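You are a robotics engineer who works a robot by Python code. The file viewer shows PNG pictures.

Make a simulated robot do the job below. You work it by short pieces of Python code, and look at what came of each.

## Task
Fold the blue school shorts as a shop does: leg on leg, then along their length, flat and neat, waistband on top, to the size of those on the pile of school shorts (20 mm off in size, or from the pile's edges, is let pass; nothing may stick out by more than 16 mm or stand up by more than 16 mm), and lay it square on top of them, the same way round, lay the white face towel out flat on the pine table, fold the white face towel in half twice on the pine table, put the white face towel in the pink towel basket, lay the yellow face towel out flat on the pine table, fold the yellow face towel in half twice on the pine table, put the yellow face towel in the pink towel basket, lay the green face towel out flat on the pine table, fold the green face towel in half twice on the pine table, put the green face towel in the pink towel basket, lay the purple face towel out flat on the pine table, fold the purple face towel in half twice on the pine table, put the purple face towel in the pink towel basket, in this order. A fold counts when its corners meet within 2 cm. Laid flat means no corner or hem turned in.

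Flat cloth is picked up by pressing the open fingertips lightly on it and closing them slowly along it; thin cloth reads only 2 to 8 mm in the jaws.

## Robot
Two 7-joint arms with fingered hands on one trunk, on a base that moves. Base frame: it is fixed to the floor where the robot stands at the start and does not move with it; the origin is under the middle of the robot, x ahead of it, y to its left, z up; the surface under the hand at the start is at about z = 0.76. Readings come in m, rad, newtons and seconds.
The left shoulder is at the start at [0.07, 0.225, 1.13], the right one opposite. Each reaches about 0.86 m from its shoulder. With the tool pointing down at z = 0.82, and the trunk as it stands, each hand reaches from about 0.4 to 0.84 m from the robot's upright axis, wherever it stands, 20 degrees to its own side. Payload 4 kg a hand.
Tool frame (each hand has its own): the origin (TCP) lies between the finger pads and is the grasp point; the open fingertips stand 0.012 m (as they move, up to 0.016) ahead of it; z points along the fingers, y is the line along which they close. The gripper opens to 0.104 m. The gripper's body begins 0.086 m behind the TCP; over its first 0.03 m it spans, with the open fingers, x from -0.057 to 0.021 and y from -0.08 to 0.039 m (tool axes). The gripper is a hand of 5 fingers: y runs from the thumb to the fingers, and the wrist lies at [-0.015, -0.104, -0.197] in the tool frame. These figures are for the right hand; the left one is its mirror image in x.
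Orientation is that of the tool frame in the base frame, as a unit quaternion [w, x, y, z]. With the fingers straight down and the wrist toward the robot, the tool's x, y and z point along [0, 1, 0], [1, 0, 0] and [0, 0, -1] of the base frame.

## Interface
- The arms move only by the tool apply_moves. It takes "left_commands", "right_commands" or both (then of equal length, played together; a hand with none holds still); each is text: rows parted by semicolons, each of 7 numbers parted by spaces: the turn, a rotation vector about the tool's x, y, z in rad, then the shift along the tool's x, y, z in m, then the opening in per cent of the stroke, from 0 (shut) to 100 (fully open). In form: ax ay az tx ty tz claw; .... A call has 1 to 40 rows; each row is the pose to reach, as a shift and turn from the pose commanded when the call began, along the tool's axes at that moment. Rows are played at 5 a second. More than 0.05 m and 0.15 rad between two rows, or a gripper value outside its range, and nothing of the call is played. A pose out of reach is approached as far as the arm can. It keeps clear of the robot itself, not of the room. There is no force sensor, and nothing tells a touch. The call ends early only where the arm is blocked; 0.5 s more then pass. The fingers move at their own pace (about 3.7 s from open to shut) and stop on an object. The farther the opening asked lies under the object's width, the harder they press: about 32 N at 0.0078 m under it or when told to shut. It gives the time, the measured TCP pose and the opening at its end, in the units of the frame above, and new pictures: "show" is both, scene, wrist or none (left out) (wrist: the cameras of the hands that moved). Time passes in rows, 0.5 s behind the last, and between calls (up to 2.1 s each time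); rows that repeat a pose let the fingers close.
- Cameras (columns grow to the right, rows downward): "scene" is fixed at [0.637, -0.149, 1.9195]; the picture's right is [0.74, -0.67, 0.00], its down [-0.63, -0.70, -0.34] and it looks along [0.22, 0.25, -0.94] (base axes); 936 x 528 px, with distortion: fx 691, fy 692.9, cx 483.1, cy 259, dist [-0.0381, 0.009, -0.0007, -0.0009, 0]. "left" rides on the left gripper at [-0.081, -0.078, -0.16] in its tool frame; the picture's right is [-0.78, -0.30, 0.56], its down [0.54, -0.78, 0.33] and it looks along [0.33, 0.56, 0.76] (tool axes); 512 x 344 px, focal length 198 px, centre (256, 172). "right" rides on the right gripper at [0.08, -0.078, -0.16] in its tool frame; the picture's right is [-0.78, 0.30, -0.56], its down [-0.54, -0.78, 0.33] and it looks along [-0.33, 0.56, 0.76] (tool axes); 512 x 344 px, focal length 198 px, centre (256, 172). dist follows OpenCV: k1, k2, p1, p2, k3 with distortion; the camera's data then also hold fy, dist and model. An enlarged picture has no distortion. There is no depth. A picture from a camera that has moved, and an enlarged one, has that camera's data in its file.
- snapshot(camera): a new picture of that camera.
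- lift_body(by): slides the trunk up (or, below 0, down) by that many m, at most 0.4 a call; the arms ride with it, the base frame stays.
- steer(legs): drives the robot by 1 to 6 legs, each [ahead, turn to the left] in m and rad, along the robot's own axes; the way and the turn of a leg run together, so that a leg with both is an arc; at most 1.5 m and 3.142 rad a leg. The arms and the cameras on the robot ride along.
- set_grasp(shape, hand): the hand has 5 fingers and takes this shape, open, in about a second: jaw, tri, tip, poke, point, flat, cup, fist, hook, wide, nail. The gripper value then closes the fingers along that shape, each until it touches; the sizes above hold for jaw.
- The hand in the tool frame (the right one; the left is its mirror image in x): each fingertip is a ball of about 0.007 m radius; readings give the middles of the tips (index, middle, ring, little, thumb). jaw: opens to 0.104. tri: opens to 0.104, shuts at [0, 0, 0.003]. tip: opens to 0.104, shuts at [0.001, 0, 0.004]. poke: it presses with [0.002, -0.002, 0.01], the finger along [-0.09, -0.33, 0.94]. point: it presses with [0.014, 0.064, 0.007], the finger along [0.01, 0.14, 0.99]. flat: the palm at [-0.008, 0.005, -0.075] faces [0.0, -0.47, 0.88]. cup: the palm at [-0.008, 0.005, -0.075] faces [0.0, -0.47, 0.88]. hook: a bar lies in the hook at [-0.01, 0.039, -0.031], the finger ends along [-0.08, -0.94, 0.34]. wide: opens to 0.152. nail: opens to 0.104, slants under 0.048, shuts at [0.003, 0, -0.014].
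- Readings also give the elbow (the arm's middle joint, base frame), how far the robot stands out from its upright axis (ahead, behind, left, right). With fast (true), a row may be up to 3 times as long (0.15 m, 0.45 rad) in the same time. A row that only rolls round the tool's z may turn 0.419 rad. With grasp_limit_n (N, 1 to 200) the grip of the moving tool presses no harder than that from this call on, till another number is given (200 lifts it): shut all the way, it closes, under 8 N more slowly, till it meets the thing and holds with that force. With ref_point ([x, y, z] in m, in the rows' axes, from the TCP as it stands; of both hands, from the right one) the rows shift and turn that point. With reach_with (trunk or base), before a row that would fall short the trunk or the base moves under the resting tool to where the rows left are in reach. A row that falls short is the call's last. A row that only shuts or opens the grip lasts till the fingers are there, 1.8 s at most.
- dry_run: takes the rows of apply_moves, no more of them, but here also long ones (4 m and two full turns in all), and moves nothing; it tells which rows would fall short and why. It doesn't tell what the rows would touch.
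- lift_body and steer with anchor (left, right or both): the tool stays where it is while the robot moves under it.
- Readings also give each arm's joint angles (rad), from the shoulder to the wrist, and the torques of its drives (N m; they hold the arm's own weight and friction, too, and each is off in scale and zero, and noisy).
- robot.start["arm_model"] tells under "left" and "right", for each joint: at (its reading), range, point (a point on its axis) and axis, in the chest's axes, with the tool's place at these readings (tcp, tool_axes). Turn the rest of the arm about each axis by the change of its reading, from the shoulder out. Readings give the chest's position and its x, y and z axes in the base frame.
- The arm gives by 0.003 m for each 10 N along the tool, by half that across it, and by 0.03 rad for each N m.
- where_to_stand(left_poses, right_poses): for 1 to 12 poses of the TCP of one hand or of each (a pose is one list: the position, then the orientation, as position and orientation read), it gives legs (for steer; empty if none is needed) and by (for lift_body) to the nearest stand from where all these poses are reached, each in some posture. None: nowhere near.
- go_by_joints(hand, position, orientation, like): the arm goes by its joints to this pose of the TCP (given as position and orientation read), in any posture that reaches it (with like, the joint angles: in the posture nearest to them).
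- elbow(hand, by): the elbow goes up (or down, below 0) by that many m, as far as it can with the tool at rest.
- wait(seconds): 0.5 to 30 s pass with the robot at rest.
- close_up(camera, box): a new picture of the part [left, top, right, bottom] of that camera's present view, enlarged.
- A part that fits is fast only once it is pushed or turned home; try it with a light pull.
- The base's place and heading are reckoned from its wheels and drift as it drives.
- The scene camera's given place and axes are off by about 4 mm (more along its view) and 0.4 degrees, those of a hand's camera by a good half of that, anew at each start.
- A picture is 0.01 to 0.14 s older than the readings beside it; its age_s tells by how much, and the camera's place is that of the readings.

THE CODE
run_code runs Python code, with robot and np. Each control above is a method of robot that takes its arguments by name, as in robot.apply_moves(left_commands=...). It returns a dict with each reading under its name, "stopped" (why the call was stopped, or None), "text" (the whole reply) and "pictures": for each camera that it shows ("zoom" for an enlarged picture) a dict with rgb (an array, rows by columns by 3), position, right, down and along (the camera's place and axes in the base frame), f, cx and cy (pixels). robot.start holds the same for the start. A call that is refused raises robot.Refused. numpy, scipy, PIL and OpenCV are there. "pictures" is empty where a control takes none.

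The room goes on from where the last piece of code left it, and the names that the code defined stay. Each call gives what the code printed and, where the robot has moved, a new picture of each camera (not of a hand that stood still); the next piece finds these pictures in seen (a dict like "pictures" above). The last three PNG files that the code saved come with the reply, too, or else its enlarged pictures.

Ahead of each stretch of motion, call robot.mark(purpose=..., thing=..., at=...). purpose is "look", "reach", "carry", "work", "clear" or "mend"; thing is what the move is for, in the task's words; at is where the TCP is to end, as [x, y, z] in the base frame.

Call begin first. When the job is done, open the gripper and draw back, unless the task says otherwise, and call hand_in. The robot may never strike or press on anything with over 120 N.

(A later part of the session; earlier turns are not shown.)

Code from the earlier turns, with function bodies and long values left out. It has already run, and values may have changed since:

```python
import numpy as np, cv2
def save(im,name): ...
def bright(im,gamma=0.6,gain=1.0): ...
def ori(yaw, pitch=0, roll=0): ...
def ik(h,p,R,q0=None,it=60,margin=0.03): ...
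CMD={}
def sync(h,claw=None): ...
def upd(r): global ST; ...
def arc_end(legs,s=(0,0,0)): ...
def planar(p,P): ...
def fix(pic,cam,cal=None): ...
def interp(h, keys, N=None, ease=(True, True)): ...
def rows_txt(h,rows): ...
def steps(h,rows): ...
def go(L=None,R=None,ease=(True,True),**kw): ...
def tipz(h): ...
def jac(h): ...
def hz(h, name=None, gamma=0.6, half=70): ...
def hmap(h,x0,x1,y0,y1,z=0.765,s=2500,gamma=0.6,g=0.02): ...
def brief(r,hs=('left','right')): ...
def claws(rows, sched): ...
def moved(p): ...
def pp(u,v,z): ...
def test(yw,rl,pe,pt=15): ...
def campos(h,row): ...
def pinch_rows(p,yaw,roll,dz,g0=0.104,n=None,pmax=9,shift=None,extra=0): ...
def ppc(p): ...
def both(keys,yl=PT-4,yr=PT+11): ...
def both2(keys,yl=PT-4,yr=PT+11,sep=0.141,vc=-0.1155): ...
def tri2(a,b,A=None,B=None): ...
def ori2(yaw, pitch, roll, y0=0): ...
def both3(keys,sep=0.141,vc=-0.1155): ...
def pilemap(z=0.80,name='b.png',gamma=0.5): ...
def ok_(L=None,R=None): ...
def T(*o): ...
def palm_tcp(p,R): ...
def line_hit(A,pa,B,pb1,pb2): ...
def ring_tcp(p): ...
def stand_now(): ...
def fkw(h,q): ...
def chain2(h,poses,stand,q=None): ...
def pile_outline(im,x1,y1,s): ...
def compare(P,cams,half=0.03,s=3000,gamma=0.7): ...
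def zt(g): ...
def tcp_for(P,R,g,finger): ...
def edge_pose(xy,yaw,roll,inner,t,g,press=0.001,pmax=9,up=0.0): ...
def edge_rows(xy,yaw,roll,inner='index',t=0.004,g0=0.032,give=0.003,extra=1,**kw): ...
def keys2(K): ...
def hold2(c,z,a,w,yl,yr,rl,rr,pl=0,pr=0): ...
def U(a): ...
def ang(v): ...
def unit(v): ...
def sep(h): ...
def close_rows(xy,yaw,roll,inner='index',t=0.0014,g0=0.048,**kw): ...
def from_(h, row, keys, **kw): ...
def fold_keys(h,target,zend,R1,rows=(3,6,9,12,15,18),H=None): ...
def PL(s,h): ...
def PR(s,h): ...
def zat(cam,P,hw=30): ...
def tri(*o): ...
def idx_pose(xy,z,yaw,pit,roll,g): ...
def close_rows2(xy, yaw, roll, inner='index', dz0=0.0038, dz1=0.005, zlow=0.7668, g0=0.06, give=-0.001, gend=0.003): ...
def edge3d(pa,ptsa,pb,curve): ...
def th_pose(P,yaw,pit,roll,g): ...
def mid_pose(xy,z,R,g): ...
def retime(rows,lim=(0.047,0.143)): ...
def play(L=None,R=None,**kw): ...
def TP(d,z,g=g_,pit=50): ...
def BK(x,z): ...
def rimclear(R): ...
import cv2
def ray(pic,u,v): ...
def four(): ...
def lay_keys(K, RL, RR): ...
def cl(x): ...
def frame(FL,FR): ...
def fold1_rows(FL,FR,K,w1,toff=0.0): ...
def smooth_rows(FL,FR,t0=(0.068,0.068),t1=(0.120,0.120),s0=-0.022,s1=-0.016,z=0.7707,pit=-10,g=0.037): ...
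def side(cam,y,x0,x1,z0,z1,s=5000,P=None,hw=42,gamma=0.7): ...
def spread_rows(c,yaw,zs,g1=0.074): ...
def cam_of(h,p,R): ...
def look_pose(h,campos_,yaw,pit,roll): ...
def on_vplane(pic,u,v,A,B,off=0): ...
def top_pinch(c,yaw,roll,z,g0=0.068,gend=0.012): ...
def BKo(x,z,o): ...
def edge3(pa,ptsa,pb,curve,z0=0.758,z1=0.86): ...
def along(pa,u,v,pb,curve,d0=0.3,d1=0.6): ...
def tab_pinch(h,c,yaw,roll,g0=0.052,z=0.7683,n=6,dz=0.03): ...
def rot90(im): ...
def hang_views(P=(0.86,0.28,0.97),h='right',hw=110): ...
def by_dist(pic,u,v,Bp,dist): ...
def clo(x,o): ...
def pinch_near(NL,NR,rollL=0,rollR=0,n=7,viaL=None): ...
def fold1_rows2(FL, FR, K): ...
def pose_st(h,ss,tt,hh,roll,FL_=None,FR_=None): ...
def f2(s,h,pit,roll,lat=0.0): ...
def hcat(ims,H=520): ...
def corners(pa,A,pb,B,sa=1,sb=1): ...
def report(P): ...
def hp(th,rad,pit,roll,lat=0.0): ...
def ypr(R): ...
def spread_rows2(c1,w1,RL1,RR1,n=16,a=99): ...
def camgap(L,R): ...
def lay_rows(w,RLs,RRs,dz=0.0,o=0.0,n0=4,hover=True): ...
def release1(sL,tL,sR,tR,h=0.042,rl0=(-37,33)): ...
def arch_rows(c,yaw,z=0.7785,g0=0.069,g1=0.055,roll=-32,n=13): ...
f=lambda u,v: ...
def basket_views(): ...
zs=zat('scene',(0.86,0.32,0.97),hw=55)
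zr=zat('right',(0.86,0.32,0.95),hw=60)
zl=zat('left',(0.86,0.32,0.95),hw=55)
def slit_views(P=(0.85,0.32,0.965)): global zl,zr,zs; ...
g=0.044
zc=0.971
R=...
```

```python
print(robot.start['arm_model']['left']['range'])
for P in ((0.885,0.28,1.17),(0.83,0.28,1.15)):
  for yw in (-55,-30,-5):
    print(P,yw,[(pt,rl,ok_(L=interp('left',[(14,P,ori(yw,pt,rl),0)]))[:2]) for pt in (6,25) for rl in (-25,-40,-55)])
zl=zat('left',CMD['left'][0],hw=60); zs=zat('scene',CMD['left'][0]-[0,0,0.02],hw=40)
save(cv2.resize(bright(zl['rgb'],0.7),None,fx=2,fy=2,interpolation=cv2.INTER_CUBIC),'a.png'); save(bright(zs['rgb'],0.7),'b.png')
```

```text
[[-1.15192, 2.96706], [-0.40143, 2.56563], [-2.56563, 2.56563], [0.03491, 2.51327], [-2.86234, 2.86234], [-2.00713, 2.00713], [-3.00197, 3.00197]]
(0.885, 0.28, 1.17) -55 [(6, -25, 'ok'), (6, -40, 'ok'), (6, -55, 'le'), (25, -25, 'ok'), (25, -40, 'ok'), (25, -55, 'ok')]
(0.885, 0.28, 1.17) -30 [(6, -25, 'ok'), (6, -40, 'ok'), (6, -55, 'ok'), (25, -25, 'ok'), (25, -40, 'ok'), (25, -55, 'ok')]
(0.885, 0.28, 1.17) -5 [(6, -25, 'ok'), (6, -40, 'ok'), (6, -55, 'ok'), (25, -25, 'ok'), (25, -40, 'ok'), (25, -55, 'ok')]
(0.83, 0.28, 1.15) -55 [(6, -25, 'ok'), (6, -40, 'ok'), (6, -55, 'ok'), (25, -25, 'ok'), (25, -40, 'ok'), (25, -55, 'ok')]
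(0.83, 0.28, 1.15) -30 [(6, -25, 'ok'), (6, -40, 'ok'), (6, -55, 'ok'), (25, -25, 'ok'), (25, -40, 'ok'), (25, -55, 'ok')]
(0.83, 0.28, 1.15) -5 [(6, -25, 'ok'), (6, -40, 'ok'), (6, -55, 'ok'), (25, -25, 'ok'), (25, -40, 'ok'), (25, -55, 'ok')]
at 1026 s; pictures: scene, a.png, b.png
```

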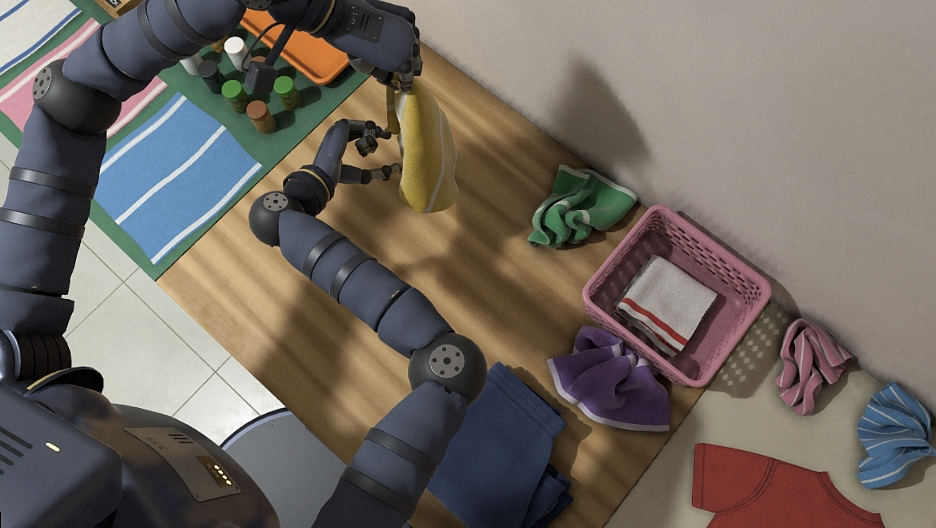

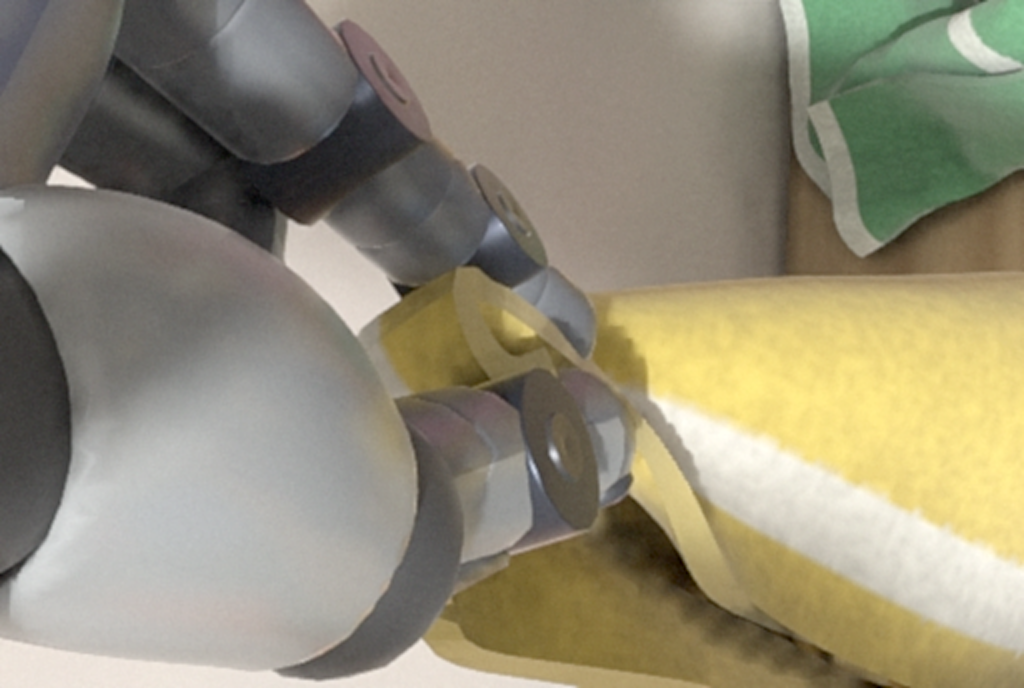

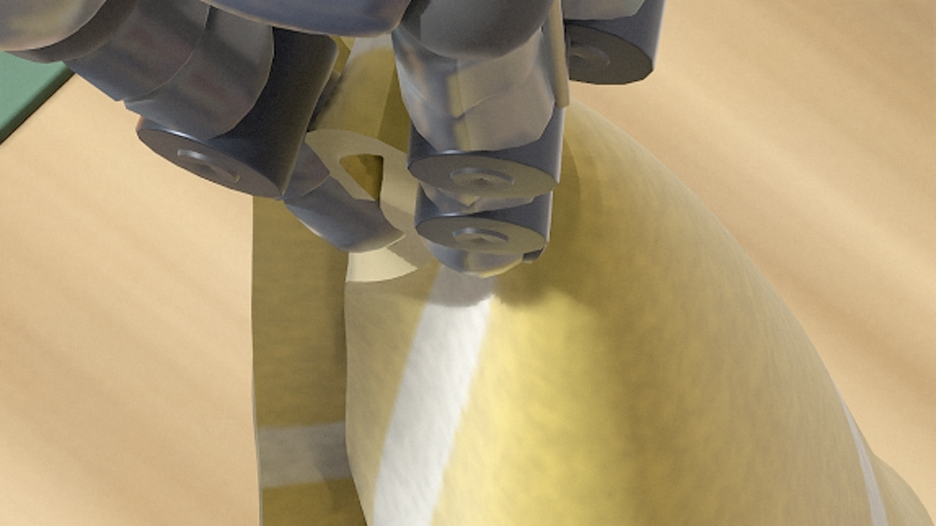

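```python
robot.mark(purpose='mend',thing='yellow face towel',at=[0.885,0.28,1.17])
g=0.044
R=interp('right',[(6,*idx_pose((0.805,0.300),0.968,76,0,-62,g),42)])
L=interp('left',[(11,(0.885,0.28,1.17),ori(-35,8,-44),0)])
print(camgap(L,R+[R[-1]]*5))
play(L=L,R=R,grasp_limit_n=12)
print(sep('left'))
def slit_views(P=(0.85,0.32,0.965),k=1.0):
    global zs,zr,zl
    zs=zat('scene',P,hw=55*k); zr=zat('right',P,hw=75*k); zl=zat('left',P,hw=55*k)
    save(bright(zs['rgb'],0.8),'a.png'); save(cv2.resize(bright(zr['rgb'],0.7),None,fx=2,fy=2,interpolation=cv2.INTER_CUBIC),'b.png'); save(cv2.resize(bright(zl['rgb'],0.7),None,fx=2,fy=2,interpolation=cv2.INTER_CUBIC),'c.png')
slit_views((0.86,0.29,0.965),1.5)
```

```text
(np.float64(0.347), np.float64(0.445))
t 1029.0 stopped: None chest z 1.1293 
   left [0.8847 0.2798 1.1691] err [-0.3 -0.2 -0.9] rot 0.004 gap 0.0000 q [ 1.62  0.52 -1.06  0.97  2.1  -1.37  0.09]
   right [0.7944 0.2714 0.9696] err [-0.5  0.3  0.1] rot 0.001 gap 0.0437 q [ 1.45  0.1  -1.63  1.9   0.24 -1.5   0.31]
0.014766177569025778
at 1031 s; pictures: scene, right, left, a.png, b.png, c.png
```

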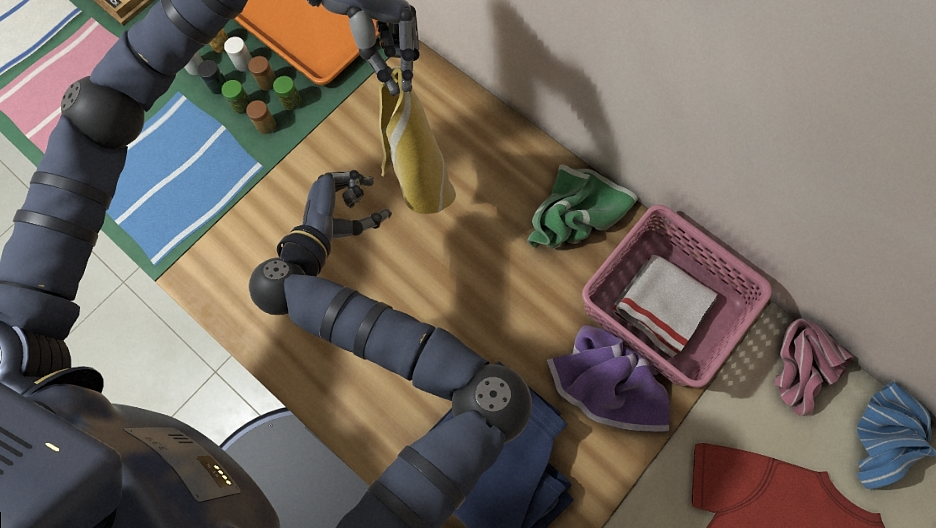

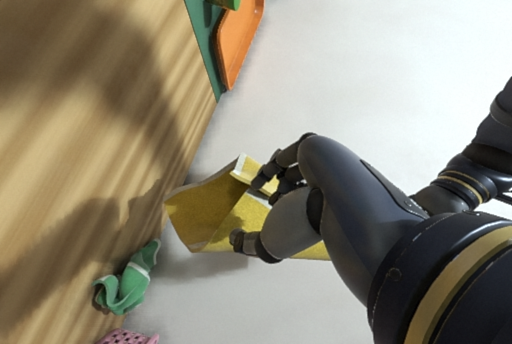

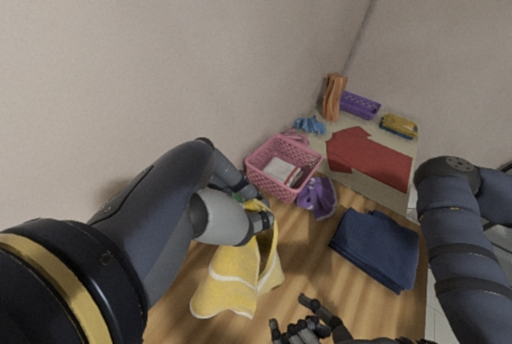

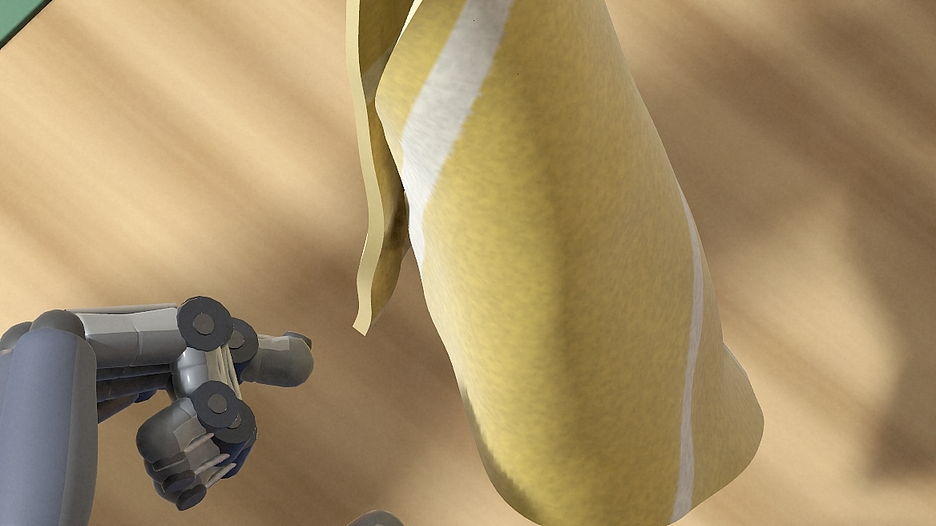

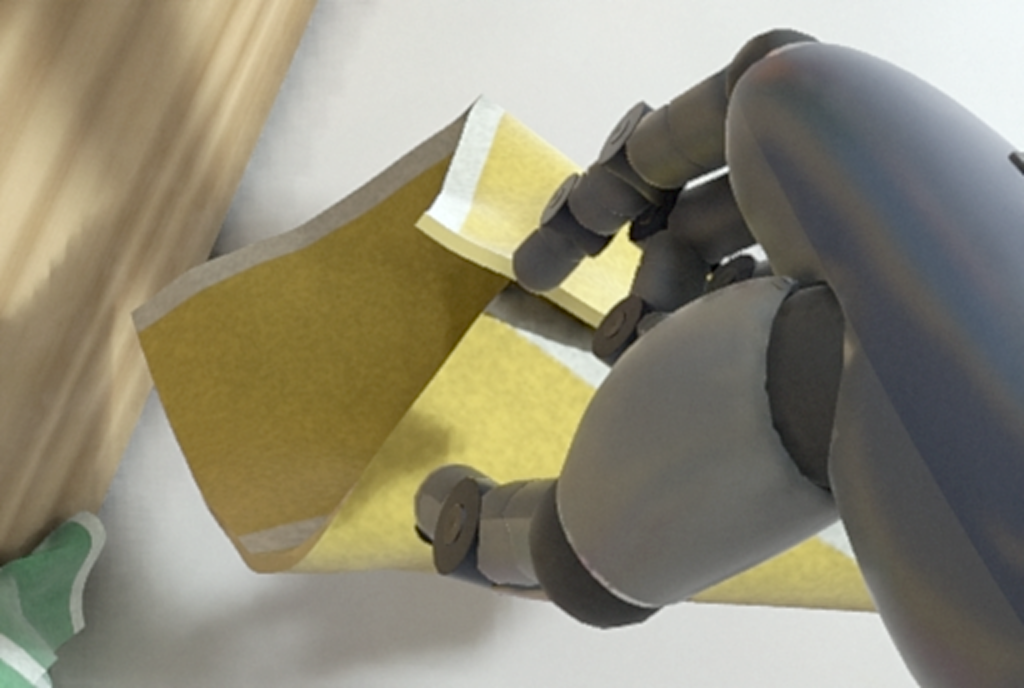

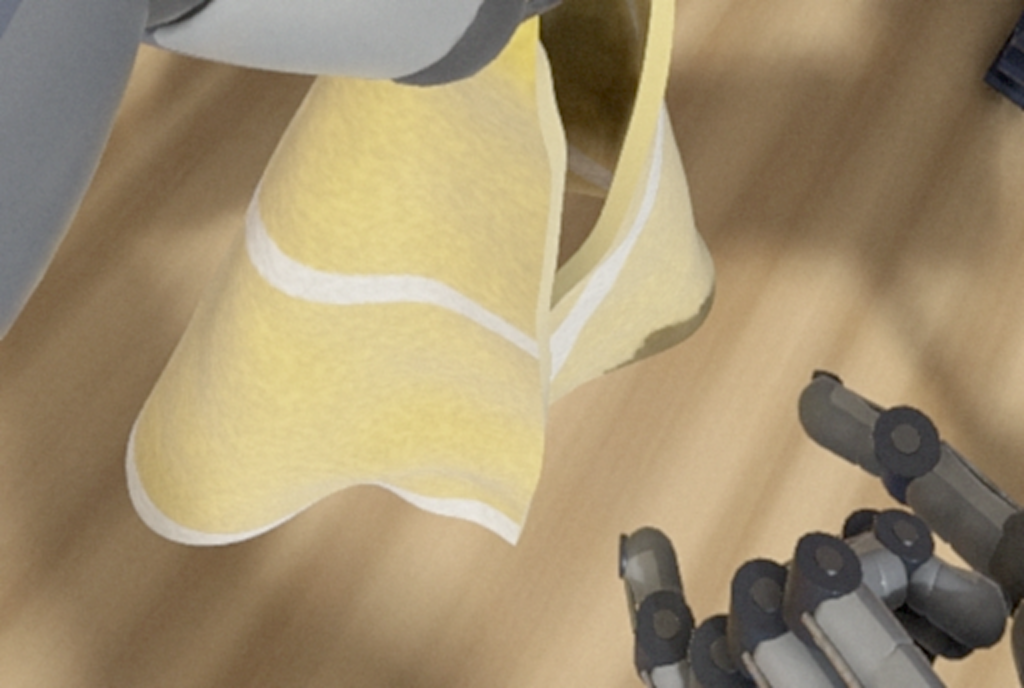

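```python
B=tri((zs,360,330),(zr,210,112),(zl,258,271)); print(B,tri((zs,360,330),(zr,210,112)),tri((zr,210,112),(zl,258,271)),tri((zs,360,330),(zl,258,271)))
print('hem bend',tri((zr,240,48),(zl,185,241)))
curve=np.array([(516,542),(470,518),(420,500),(385,484),(350,486)])/2
for uv in [(213,106),(220,95),(228,72),(240,48)]:
    print(along(zr,*uv,zl,curve,d0=0.15,d1=0.35))
curve=np.array([(360,330),(366,280),(376,225),(372,180),(358,110),(352,30)])
for uv in [(230,122),(255,133),(280,147),(297,157)]:
    print(along(zr,*uv,zs,curve,d0=0.15,d1=0.35))
slit_views((0.84,0.29,0.955),1.0)
```

```text
(array([0.8325, 0.3108, 0.9304]), np.float64(0.0030458121084969876)) (array([0.832 , 0.3095, 0.9312]), np.float64(0.0021095010112853543)) (array([0.8331, 0.3102, 0.9298]), np.float64(0.002353368215236172)) (array([0.8322, 0.3125, 0.9296]), np.float64(0.00016061188347163012))
hem bend (array([0.8621, 0.3453, 0.9309]), np.float64(0.016741819878149735))
(array([0.8325, 0.3114, 0.9307]), np.float64(2.8))
(array([0.8725, 0.3325, 0.9247]), np.float64(0.2))
(array([0.8693, 0.3481, 0.9245]), np.float64(34.3))
(array([0.8614, 0.3633, 0.9273]), np.float64(76.1))
(array([0.8295, 0.305 , 0.9429]), np.float64(4.1))
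(array([0.8312, 0.3042, 0.9572]), np.float64(0.4))
(array([0.833 , 0.3019, 0.9722]), np.float64(0.2))
(array([0.8344, 0.3001, 0.9824]), np.float64(0.6))
at 1033 s; pictures: a.png, b.png, c.png
```

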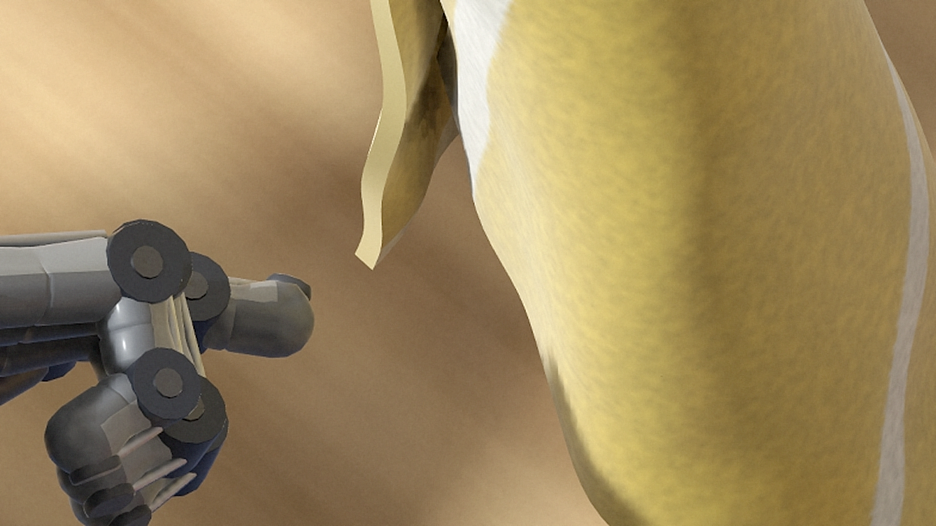

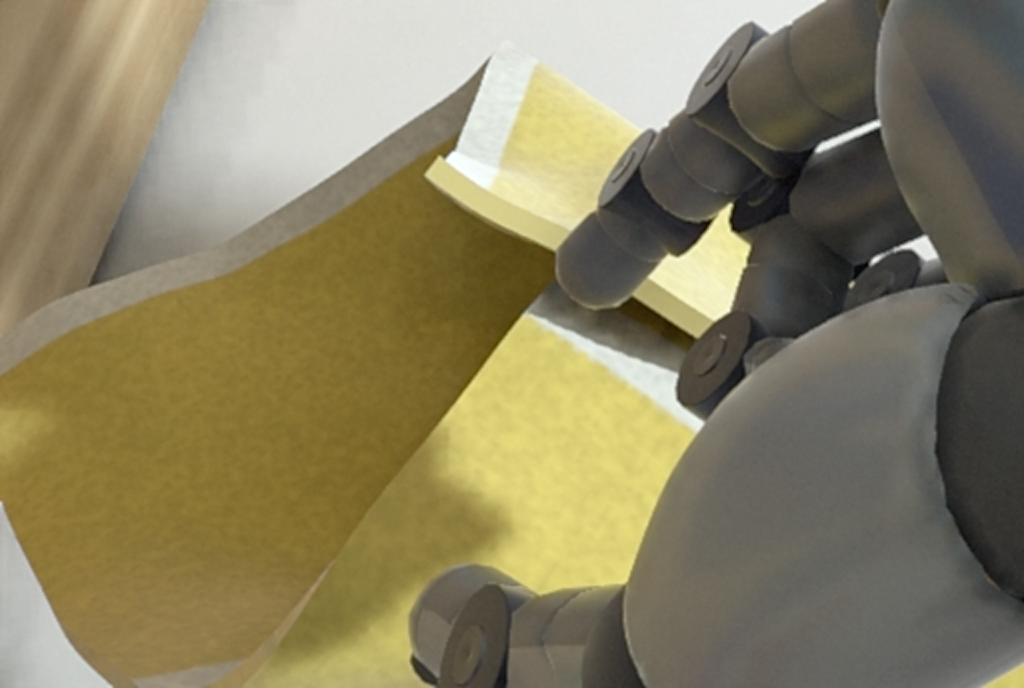

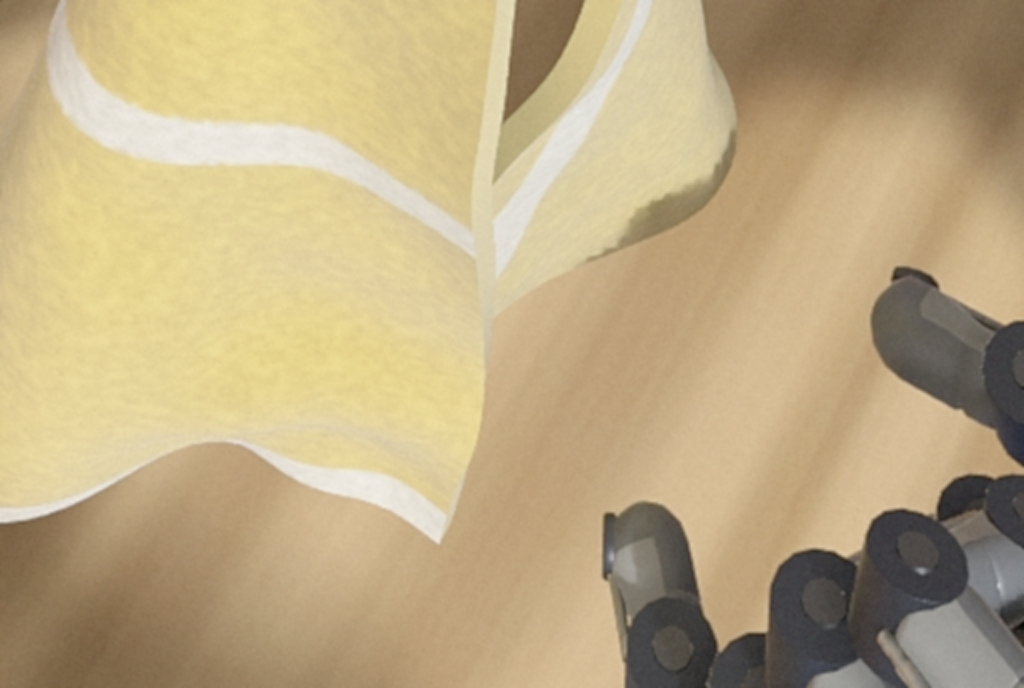

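```python
robot.mark(purpose='reach',thing='yellow face towel',at=[0.847,0.3145,0.948])
g=0.037; Rr=ori(108,0,-60); c=np.array([0.8475,0.3145]); zc=0.947
R=interp('right',[(5,*mid_pose(c-0.038*U(22),zc+0.006,ori(102,0,-61),g),36),(9,*mid_pose(c,zc,Rr,g),36)])
play(R=R,grasp_limit_n=12)
tipz('right'); slit_views((0.845,0.31,0.95),0.8)
```

```text
t 1035.2 stopped: None chest z 1.1284 
   right [0.8444 0.3141 0.9489] err [-0.4  0.5  0.3] rot 0.005 gap 0.0395 q [ 1.52  0.28 -1.72  1.72  0.44 -0.61 -0.01]
   right tips [[0.8396, 0.3402, 0.9473], [0.8112, 0.2994, 0.9807], [0.8125, 0.2959, 0.9989], [0.8557, 0.2894, 0.9482]]
at 1036 s; pictures: scene, right, a.png, b.png, c.png
```

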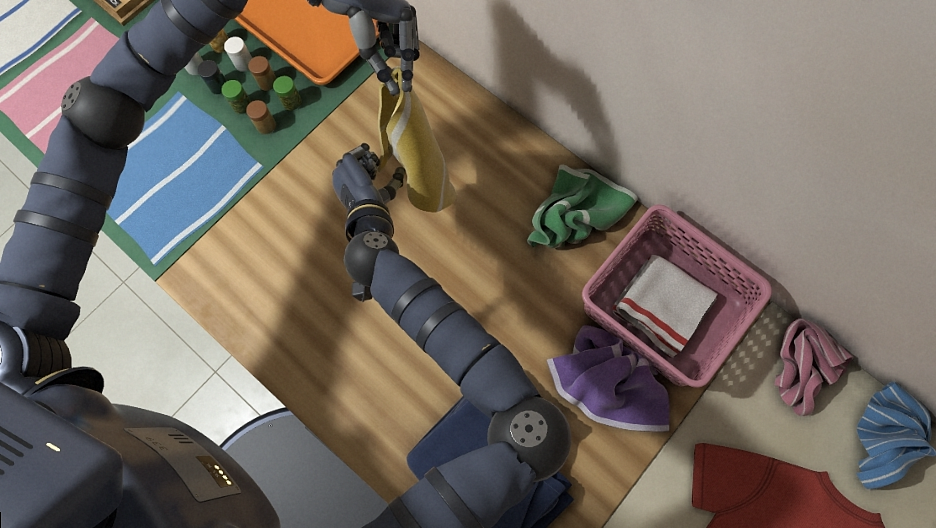

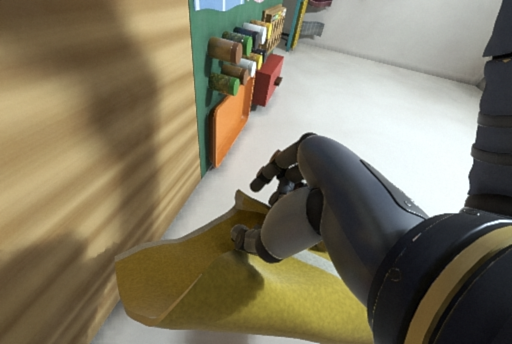

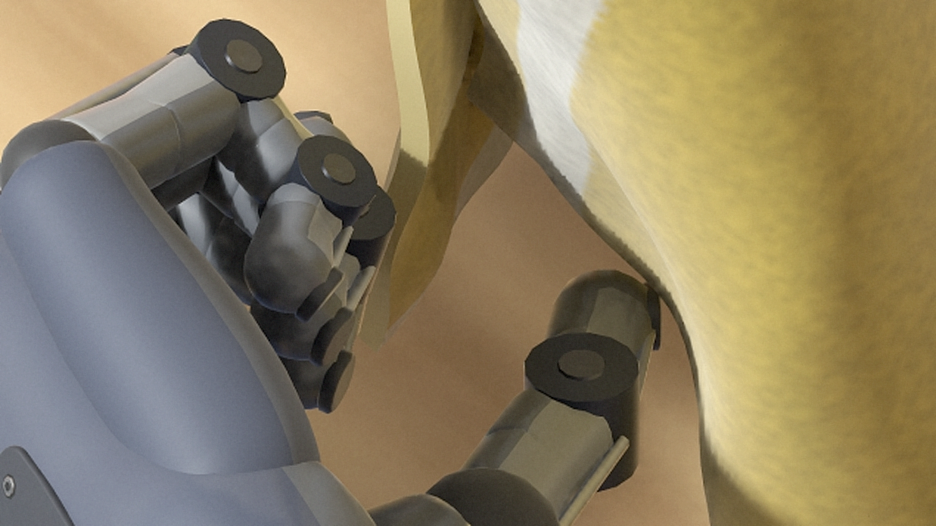

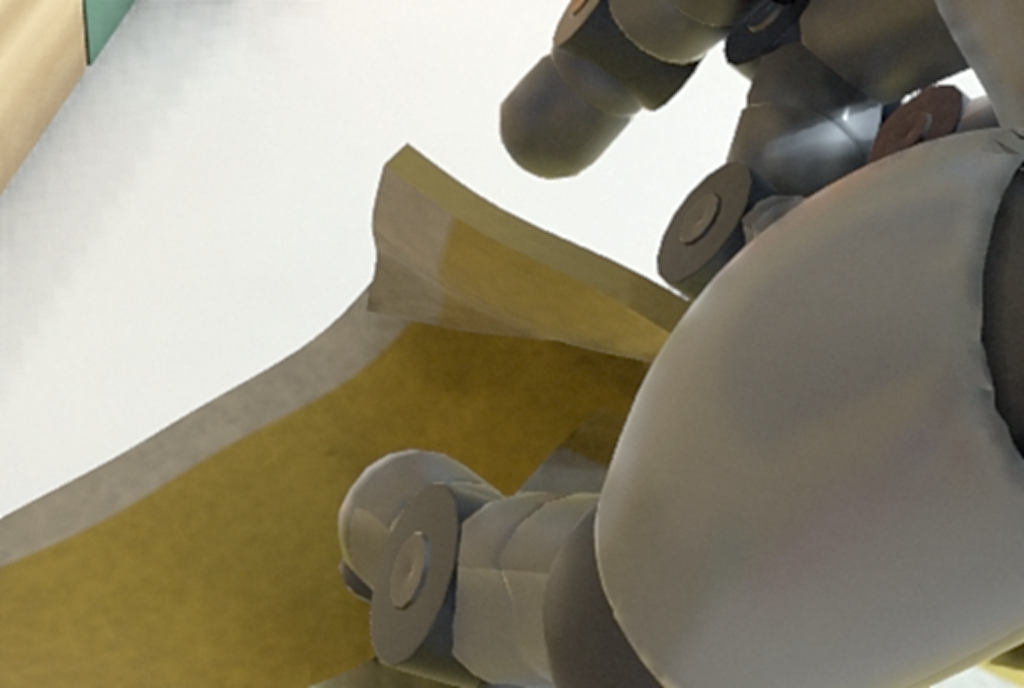

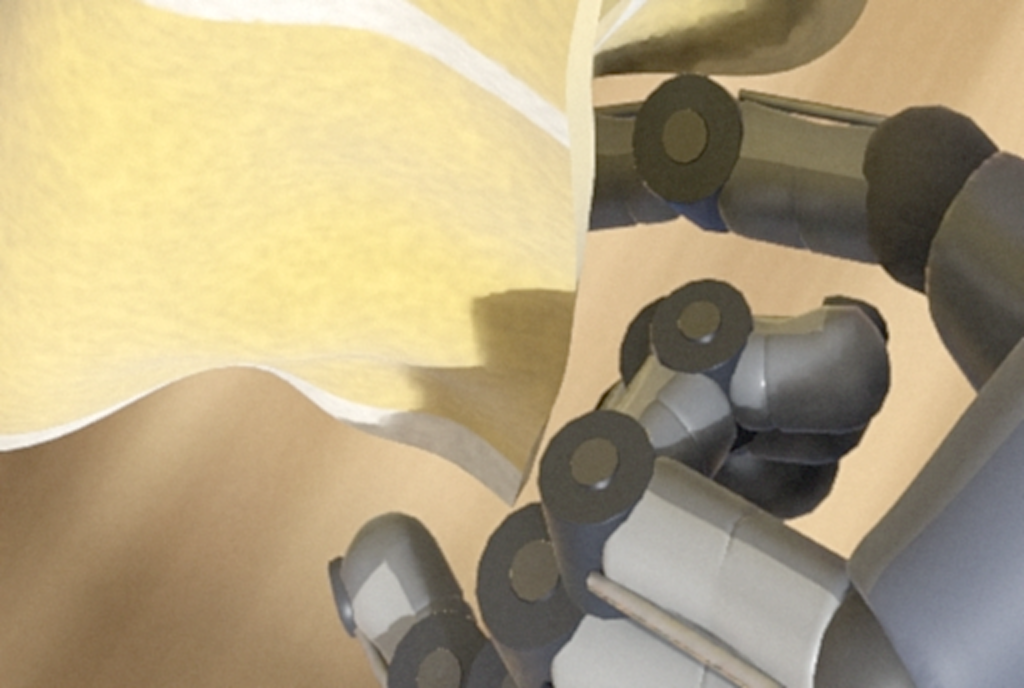

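```python
R=claws(interp('right',[(7,*mid_pose(c+0.001*U(108),zc,Rr,0.003),0)]),{0:0})
play(R=R,grasp_limit_n=12)
print(sep('right')); tipz('right'); slit_views((0.845,0.31,0.95),0.8)
```

```text
t 1039.2 stopped: None chest z 1.1284 
   right [0.8433 0.3141 0.9492] err [-0.3 -0.2  0. ] rot 0.005 gap 0.0000 q [ 1.52  0.28 -1.72  1.72  0.44 -0.61 -0.01]
0.01479526951427381
   right tips [[0.8454, 0.3214, 0.9459], [0.8053, 0.2989, 0.9832], [0.8073, 0.2948, 1.0005], [0.8488, 0.3071, 0.9472]]
at 1040 s; pictures: scene, right, a.png, b.png, c.png
```

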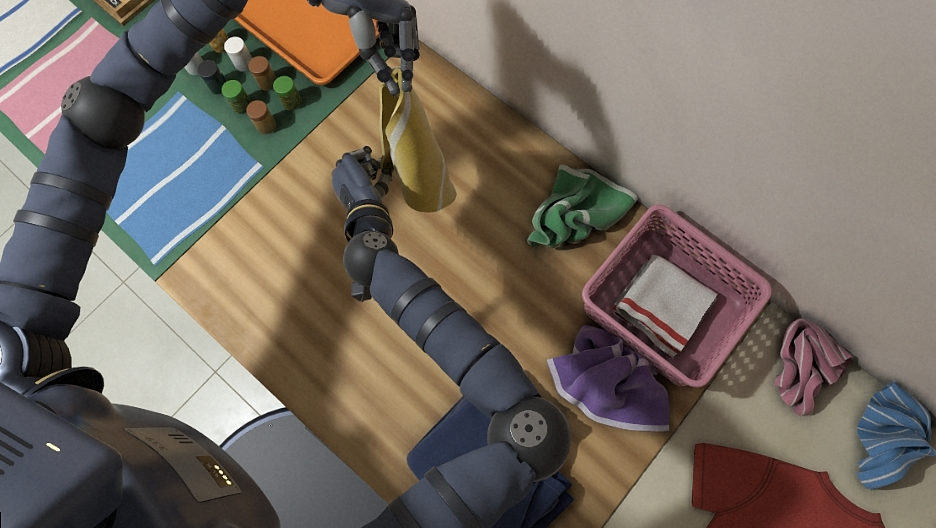

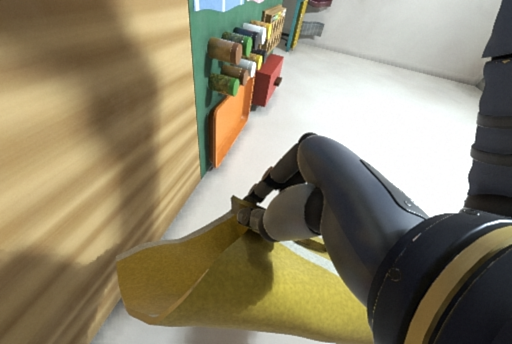

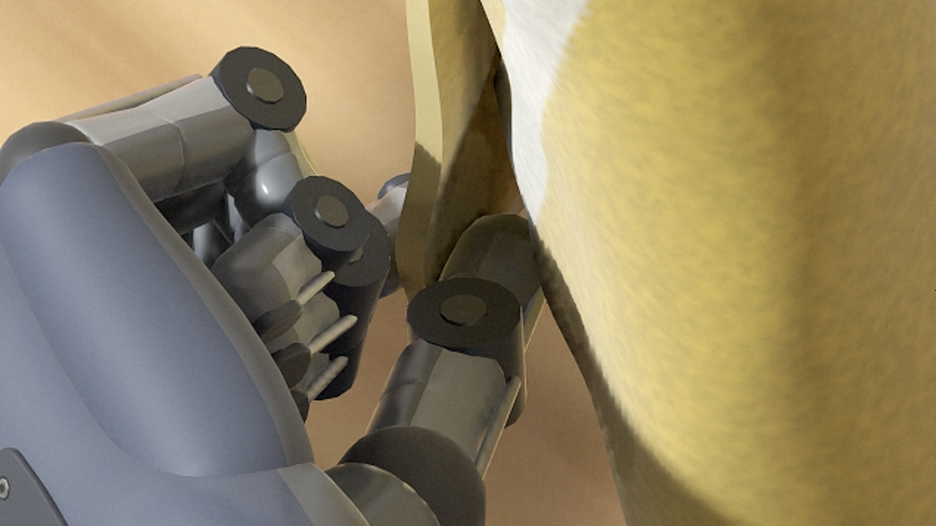

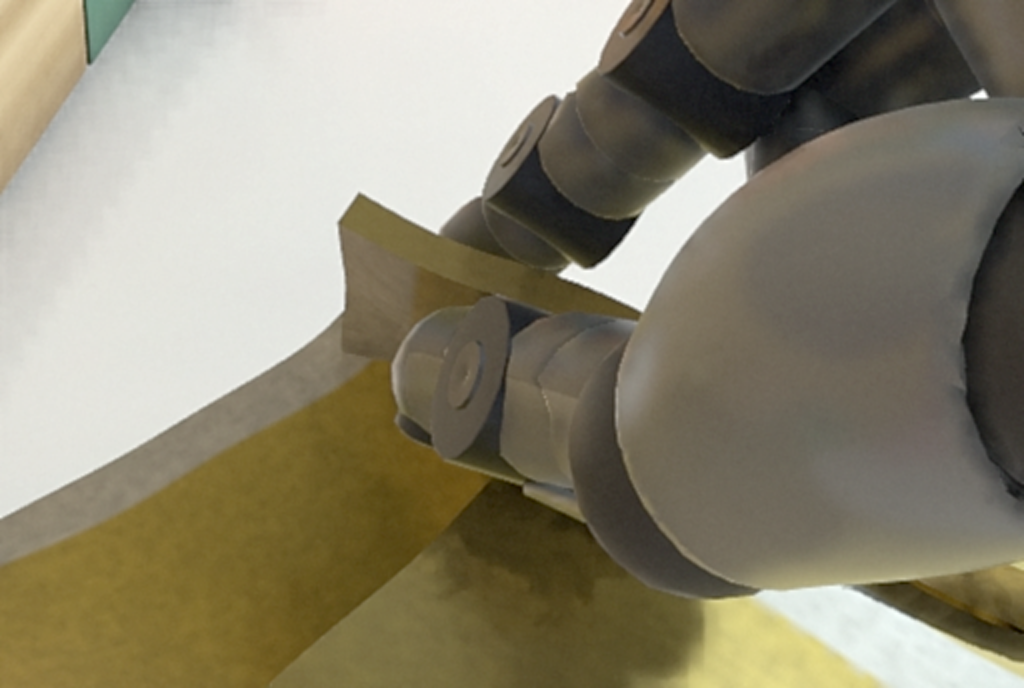

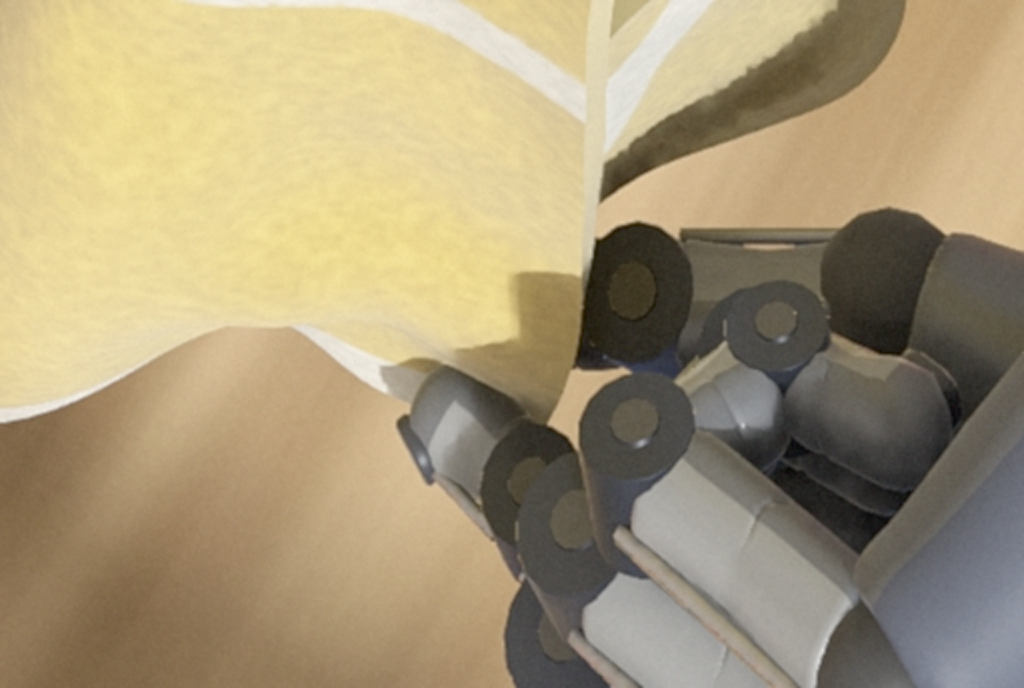

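```python
robot.mark(purpose='work',thing='yellow face towel',at=[0.902,0.154,1.05])
L,R=spread_rows2((*cl(0.885),1.05),0.216,ori(50,0,-22),ori(96,0,-35),n=16)
print(ok_(L=L,R=R),camgap(L,R),[round(np.linalg.norm(a[0]-b[0]),3) for a,b in zip(L,R)])
play(L=L,R=R,grasp_limit_n=12)
print(sep('left'),sep('right'))
zs=zat('scene',(0.885,0.26,1.0),hw=130); save(bright(zs['rgb'],0.8),'a.png')
save(hcat([hz('left',half=90),hz('right',half=90)]),'b.png')
```

```text
ok (np.float64(0.267), np.float64(0.267)) [np.float64(0.224), np.float64(0.219), np.float64(0.216), np.float64(0.216), np.float64(0.215), np.float64(0.213), np.float64(0.211), np.float64(0.21), np.float64(0.209), np.float64(0.21), np.float64(0.211), np.float64(0.21), np.float64(0.209), np.float64(0.21), np.float64(0.214), np.float64(0.216)]
t 1043.8 stopped: None chest z 1.1289 
   left [0.8678 0.3656 1.049 ] err [-0.3 -1.  -1. ] rot 0.003 gap 0.0000 q [ 1.78  0.74 -1.55  1.78  1.05 -1.49  1.88]
   right [0.9006 0.154  1.0501] err [-1.3  0.8  0.1] rot 0.003 gap 0.0000 q [ 1.97  0.57 -1.85  1.64  1.72 -0.65 -0.62]
0.013429817571359633 0.01479526951427381
at 1046 s; pictures: scene, right, left, a.png, b.png
```

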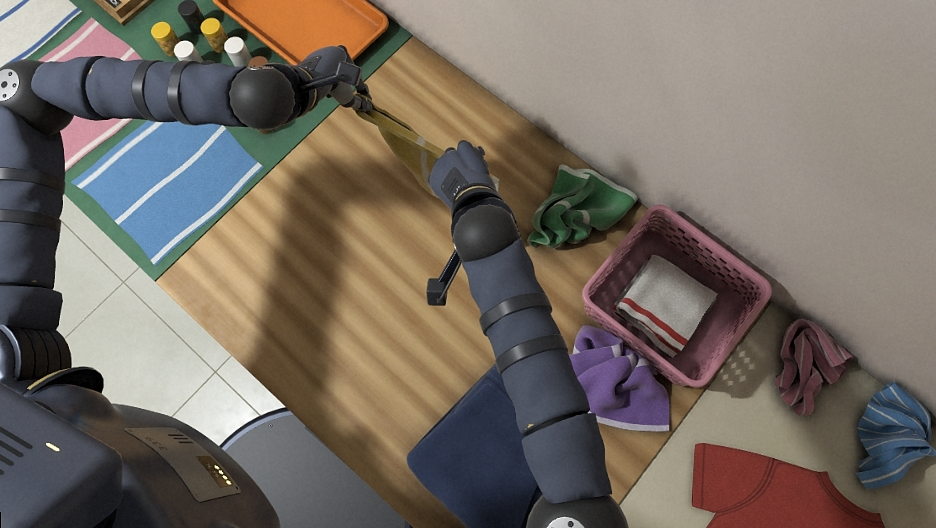

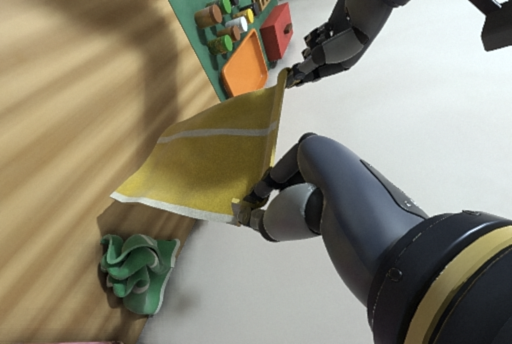

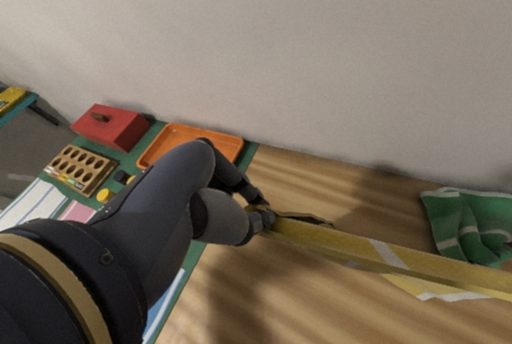

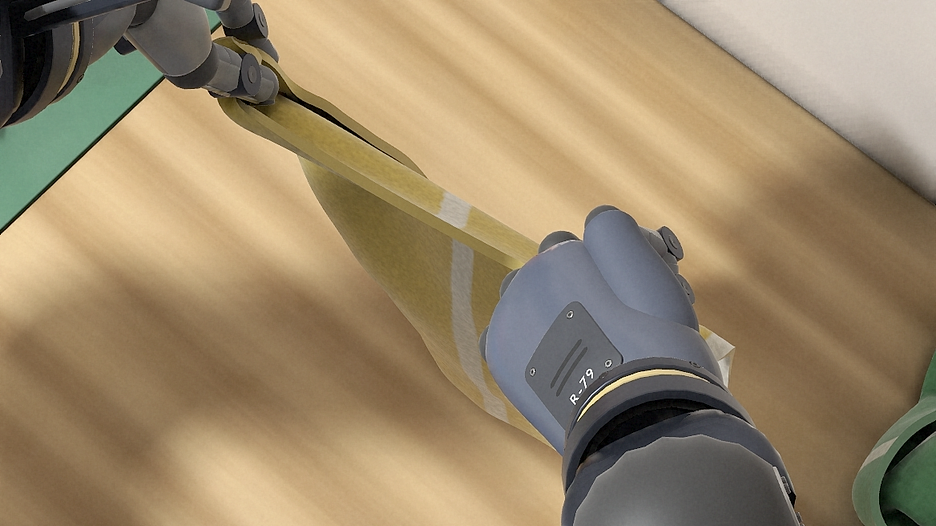

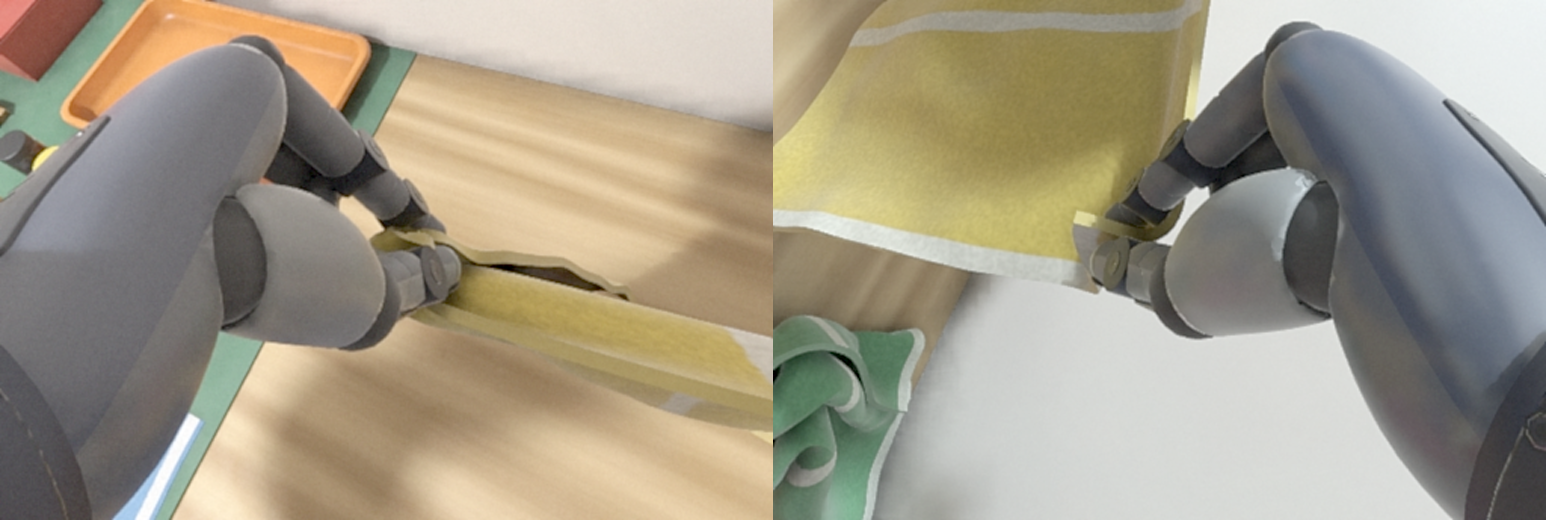

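```python
zr=zat('right',(0.885,0.27,0.93),hw=130); save(cv2.resize(bright(zr['rgb'],0.6),None,fx=2,fy=2,interpolation=cv2.INTER_CUBIC),'a.png')
zl=zat('left',(0.885,0.30,1.0),hw=130); save(cv2.resize(bright(zl['rgb'],0.6),None,fx=2,fy=2,interpolation=cv2.INTER_CUBIC),'b.png')
zs=zat('scene',(0.875,0.33,1.02),hw=55); save(bright(zs['rgb'],0.6),'c.png')
```

```text
at 1046 s; pictures: a.png, b.png, c.png
```

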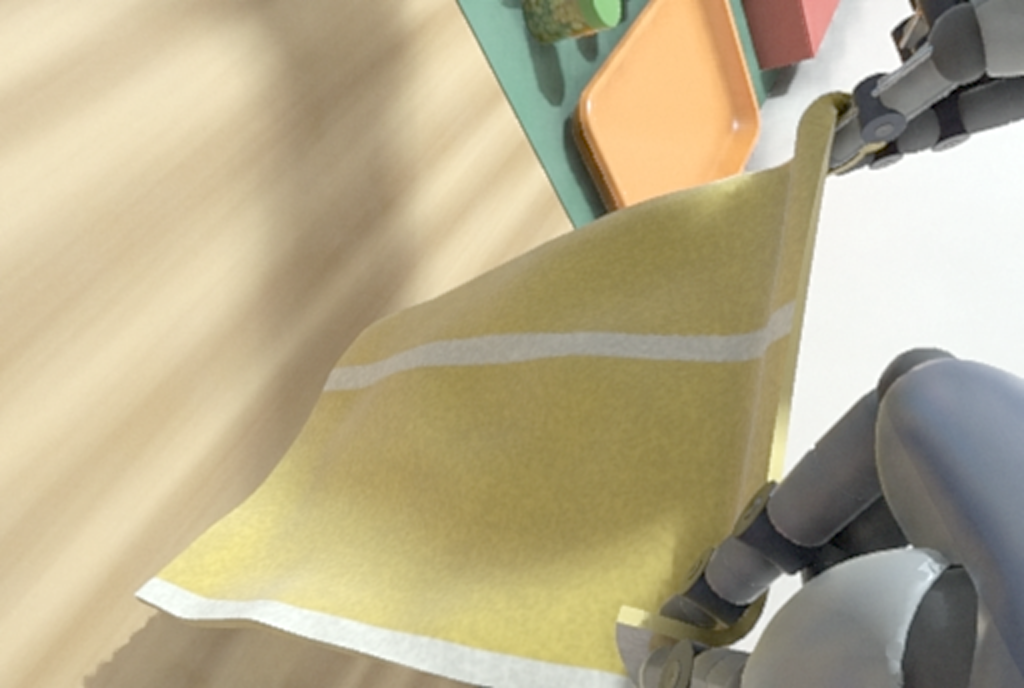

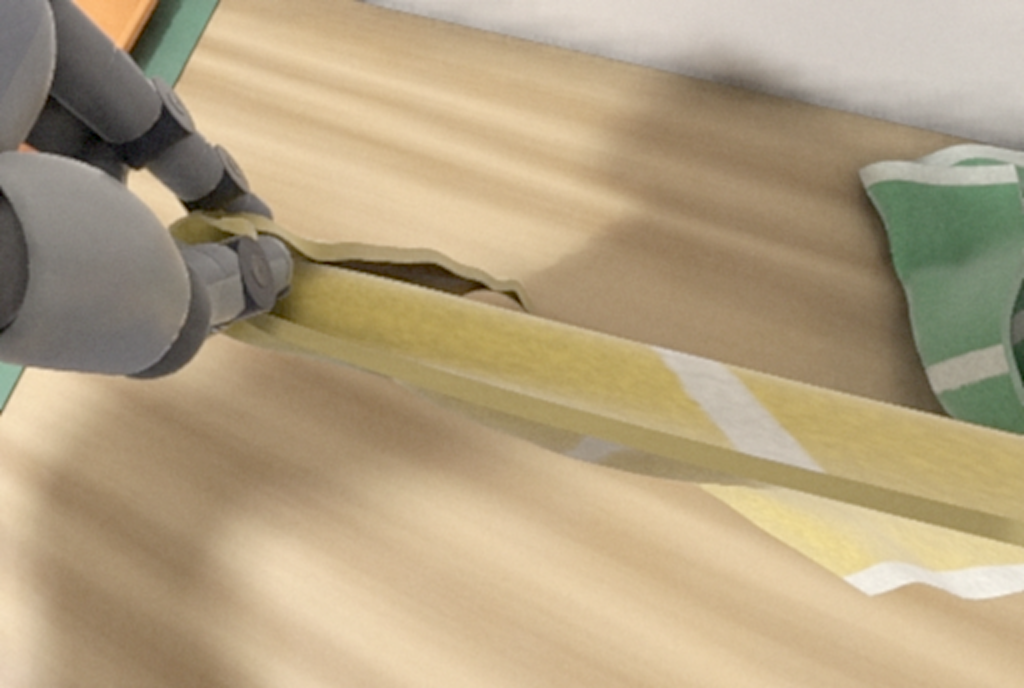

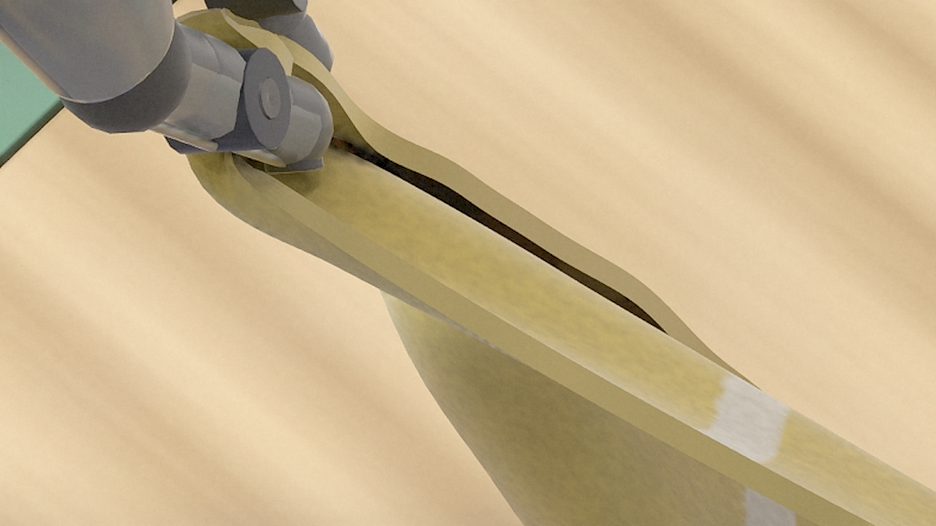

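```python
robot.mark(purpose='work',thing='yellow face towel',at=[0.869,0.362,1.05])
pL=np.r_[cl(0.885),1.05]+np.r_[U(99),0]*0.102
for o in ((88,0,-5),(88,0,15),(100,0,0),(110,0,0),(100,-20,0),(110,-25,-10),(120,-25,-20)):
    L=interp('left',[(8,pL,ori(*o),0)]); print(o,ok_(L=L)[:90],camgap(L,[tuple(CMD['right'])]*8))
```

```text
(88, 0, -5) ok (np.float64(0.265), np.float64(0.296))
(88, 0, 15) ok (np.float64(0.266), np.float64(0.322))
(100, 0, 0) ok (np.float64(0.266), np.float64(0.325))
(110, 0, 0) ok (np.float64(0.267), np.float64(0.344))
(100, -20, 0) ok (np.float64(0.269), np.float64(0.368))
(110, -25, -10) ok (np.float64(0.27), np.float64(0.369))
(120, -25, -20) ok (np.float64(0.27), np.float64(0.35))
at 1046 s; pictures: scene
```

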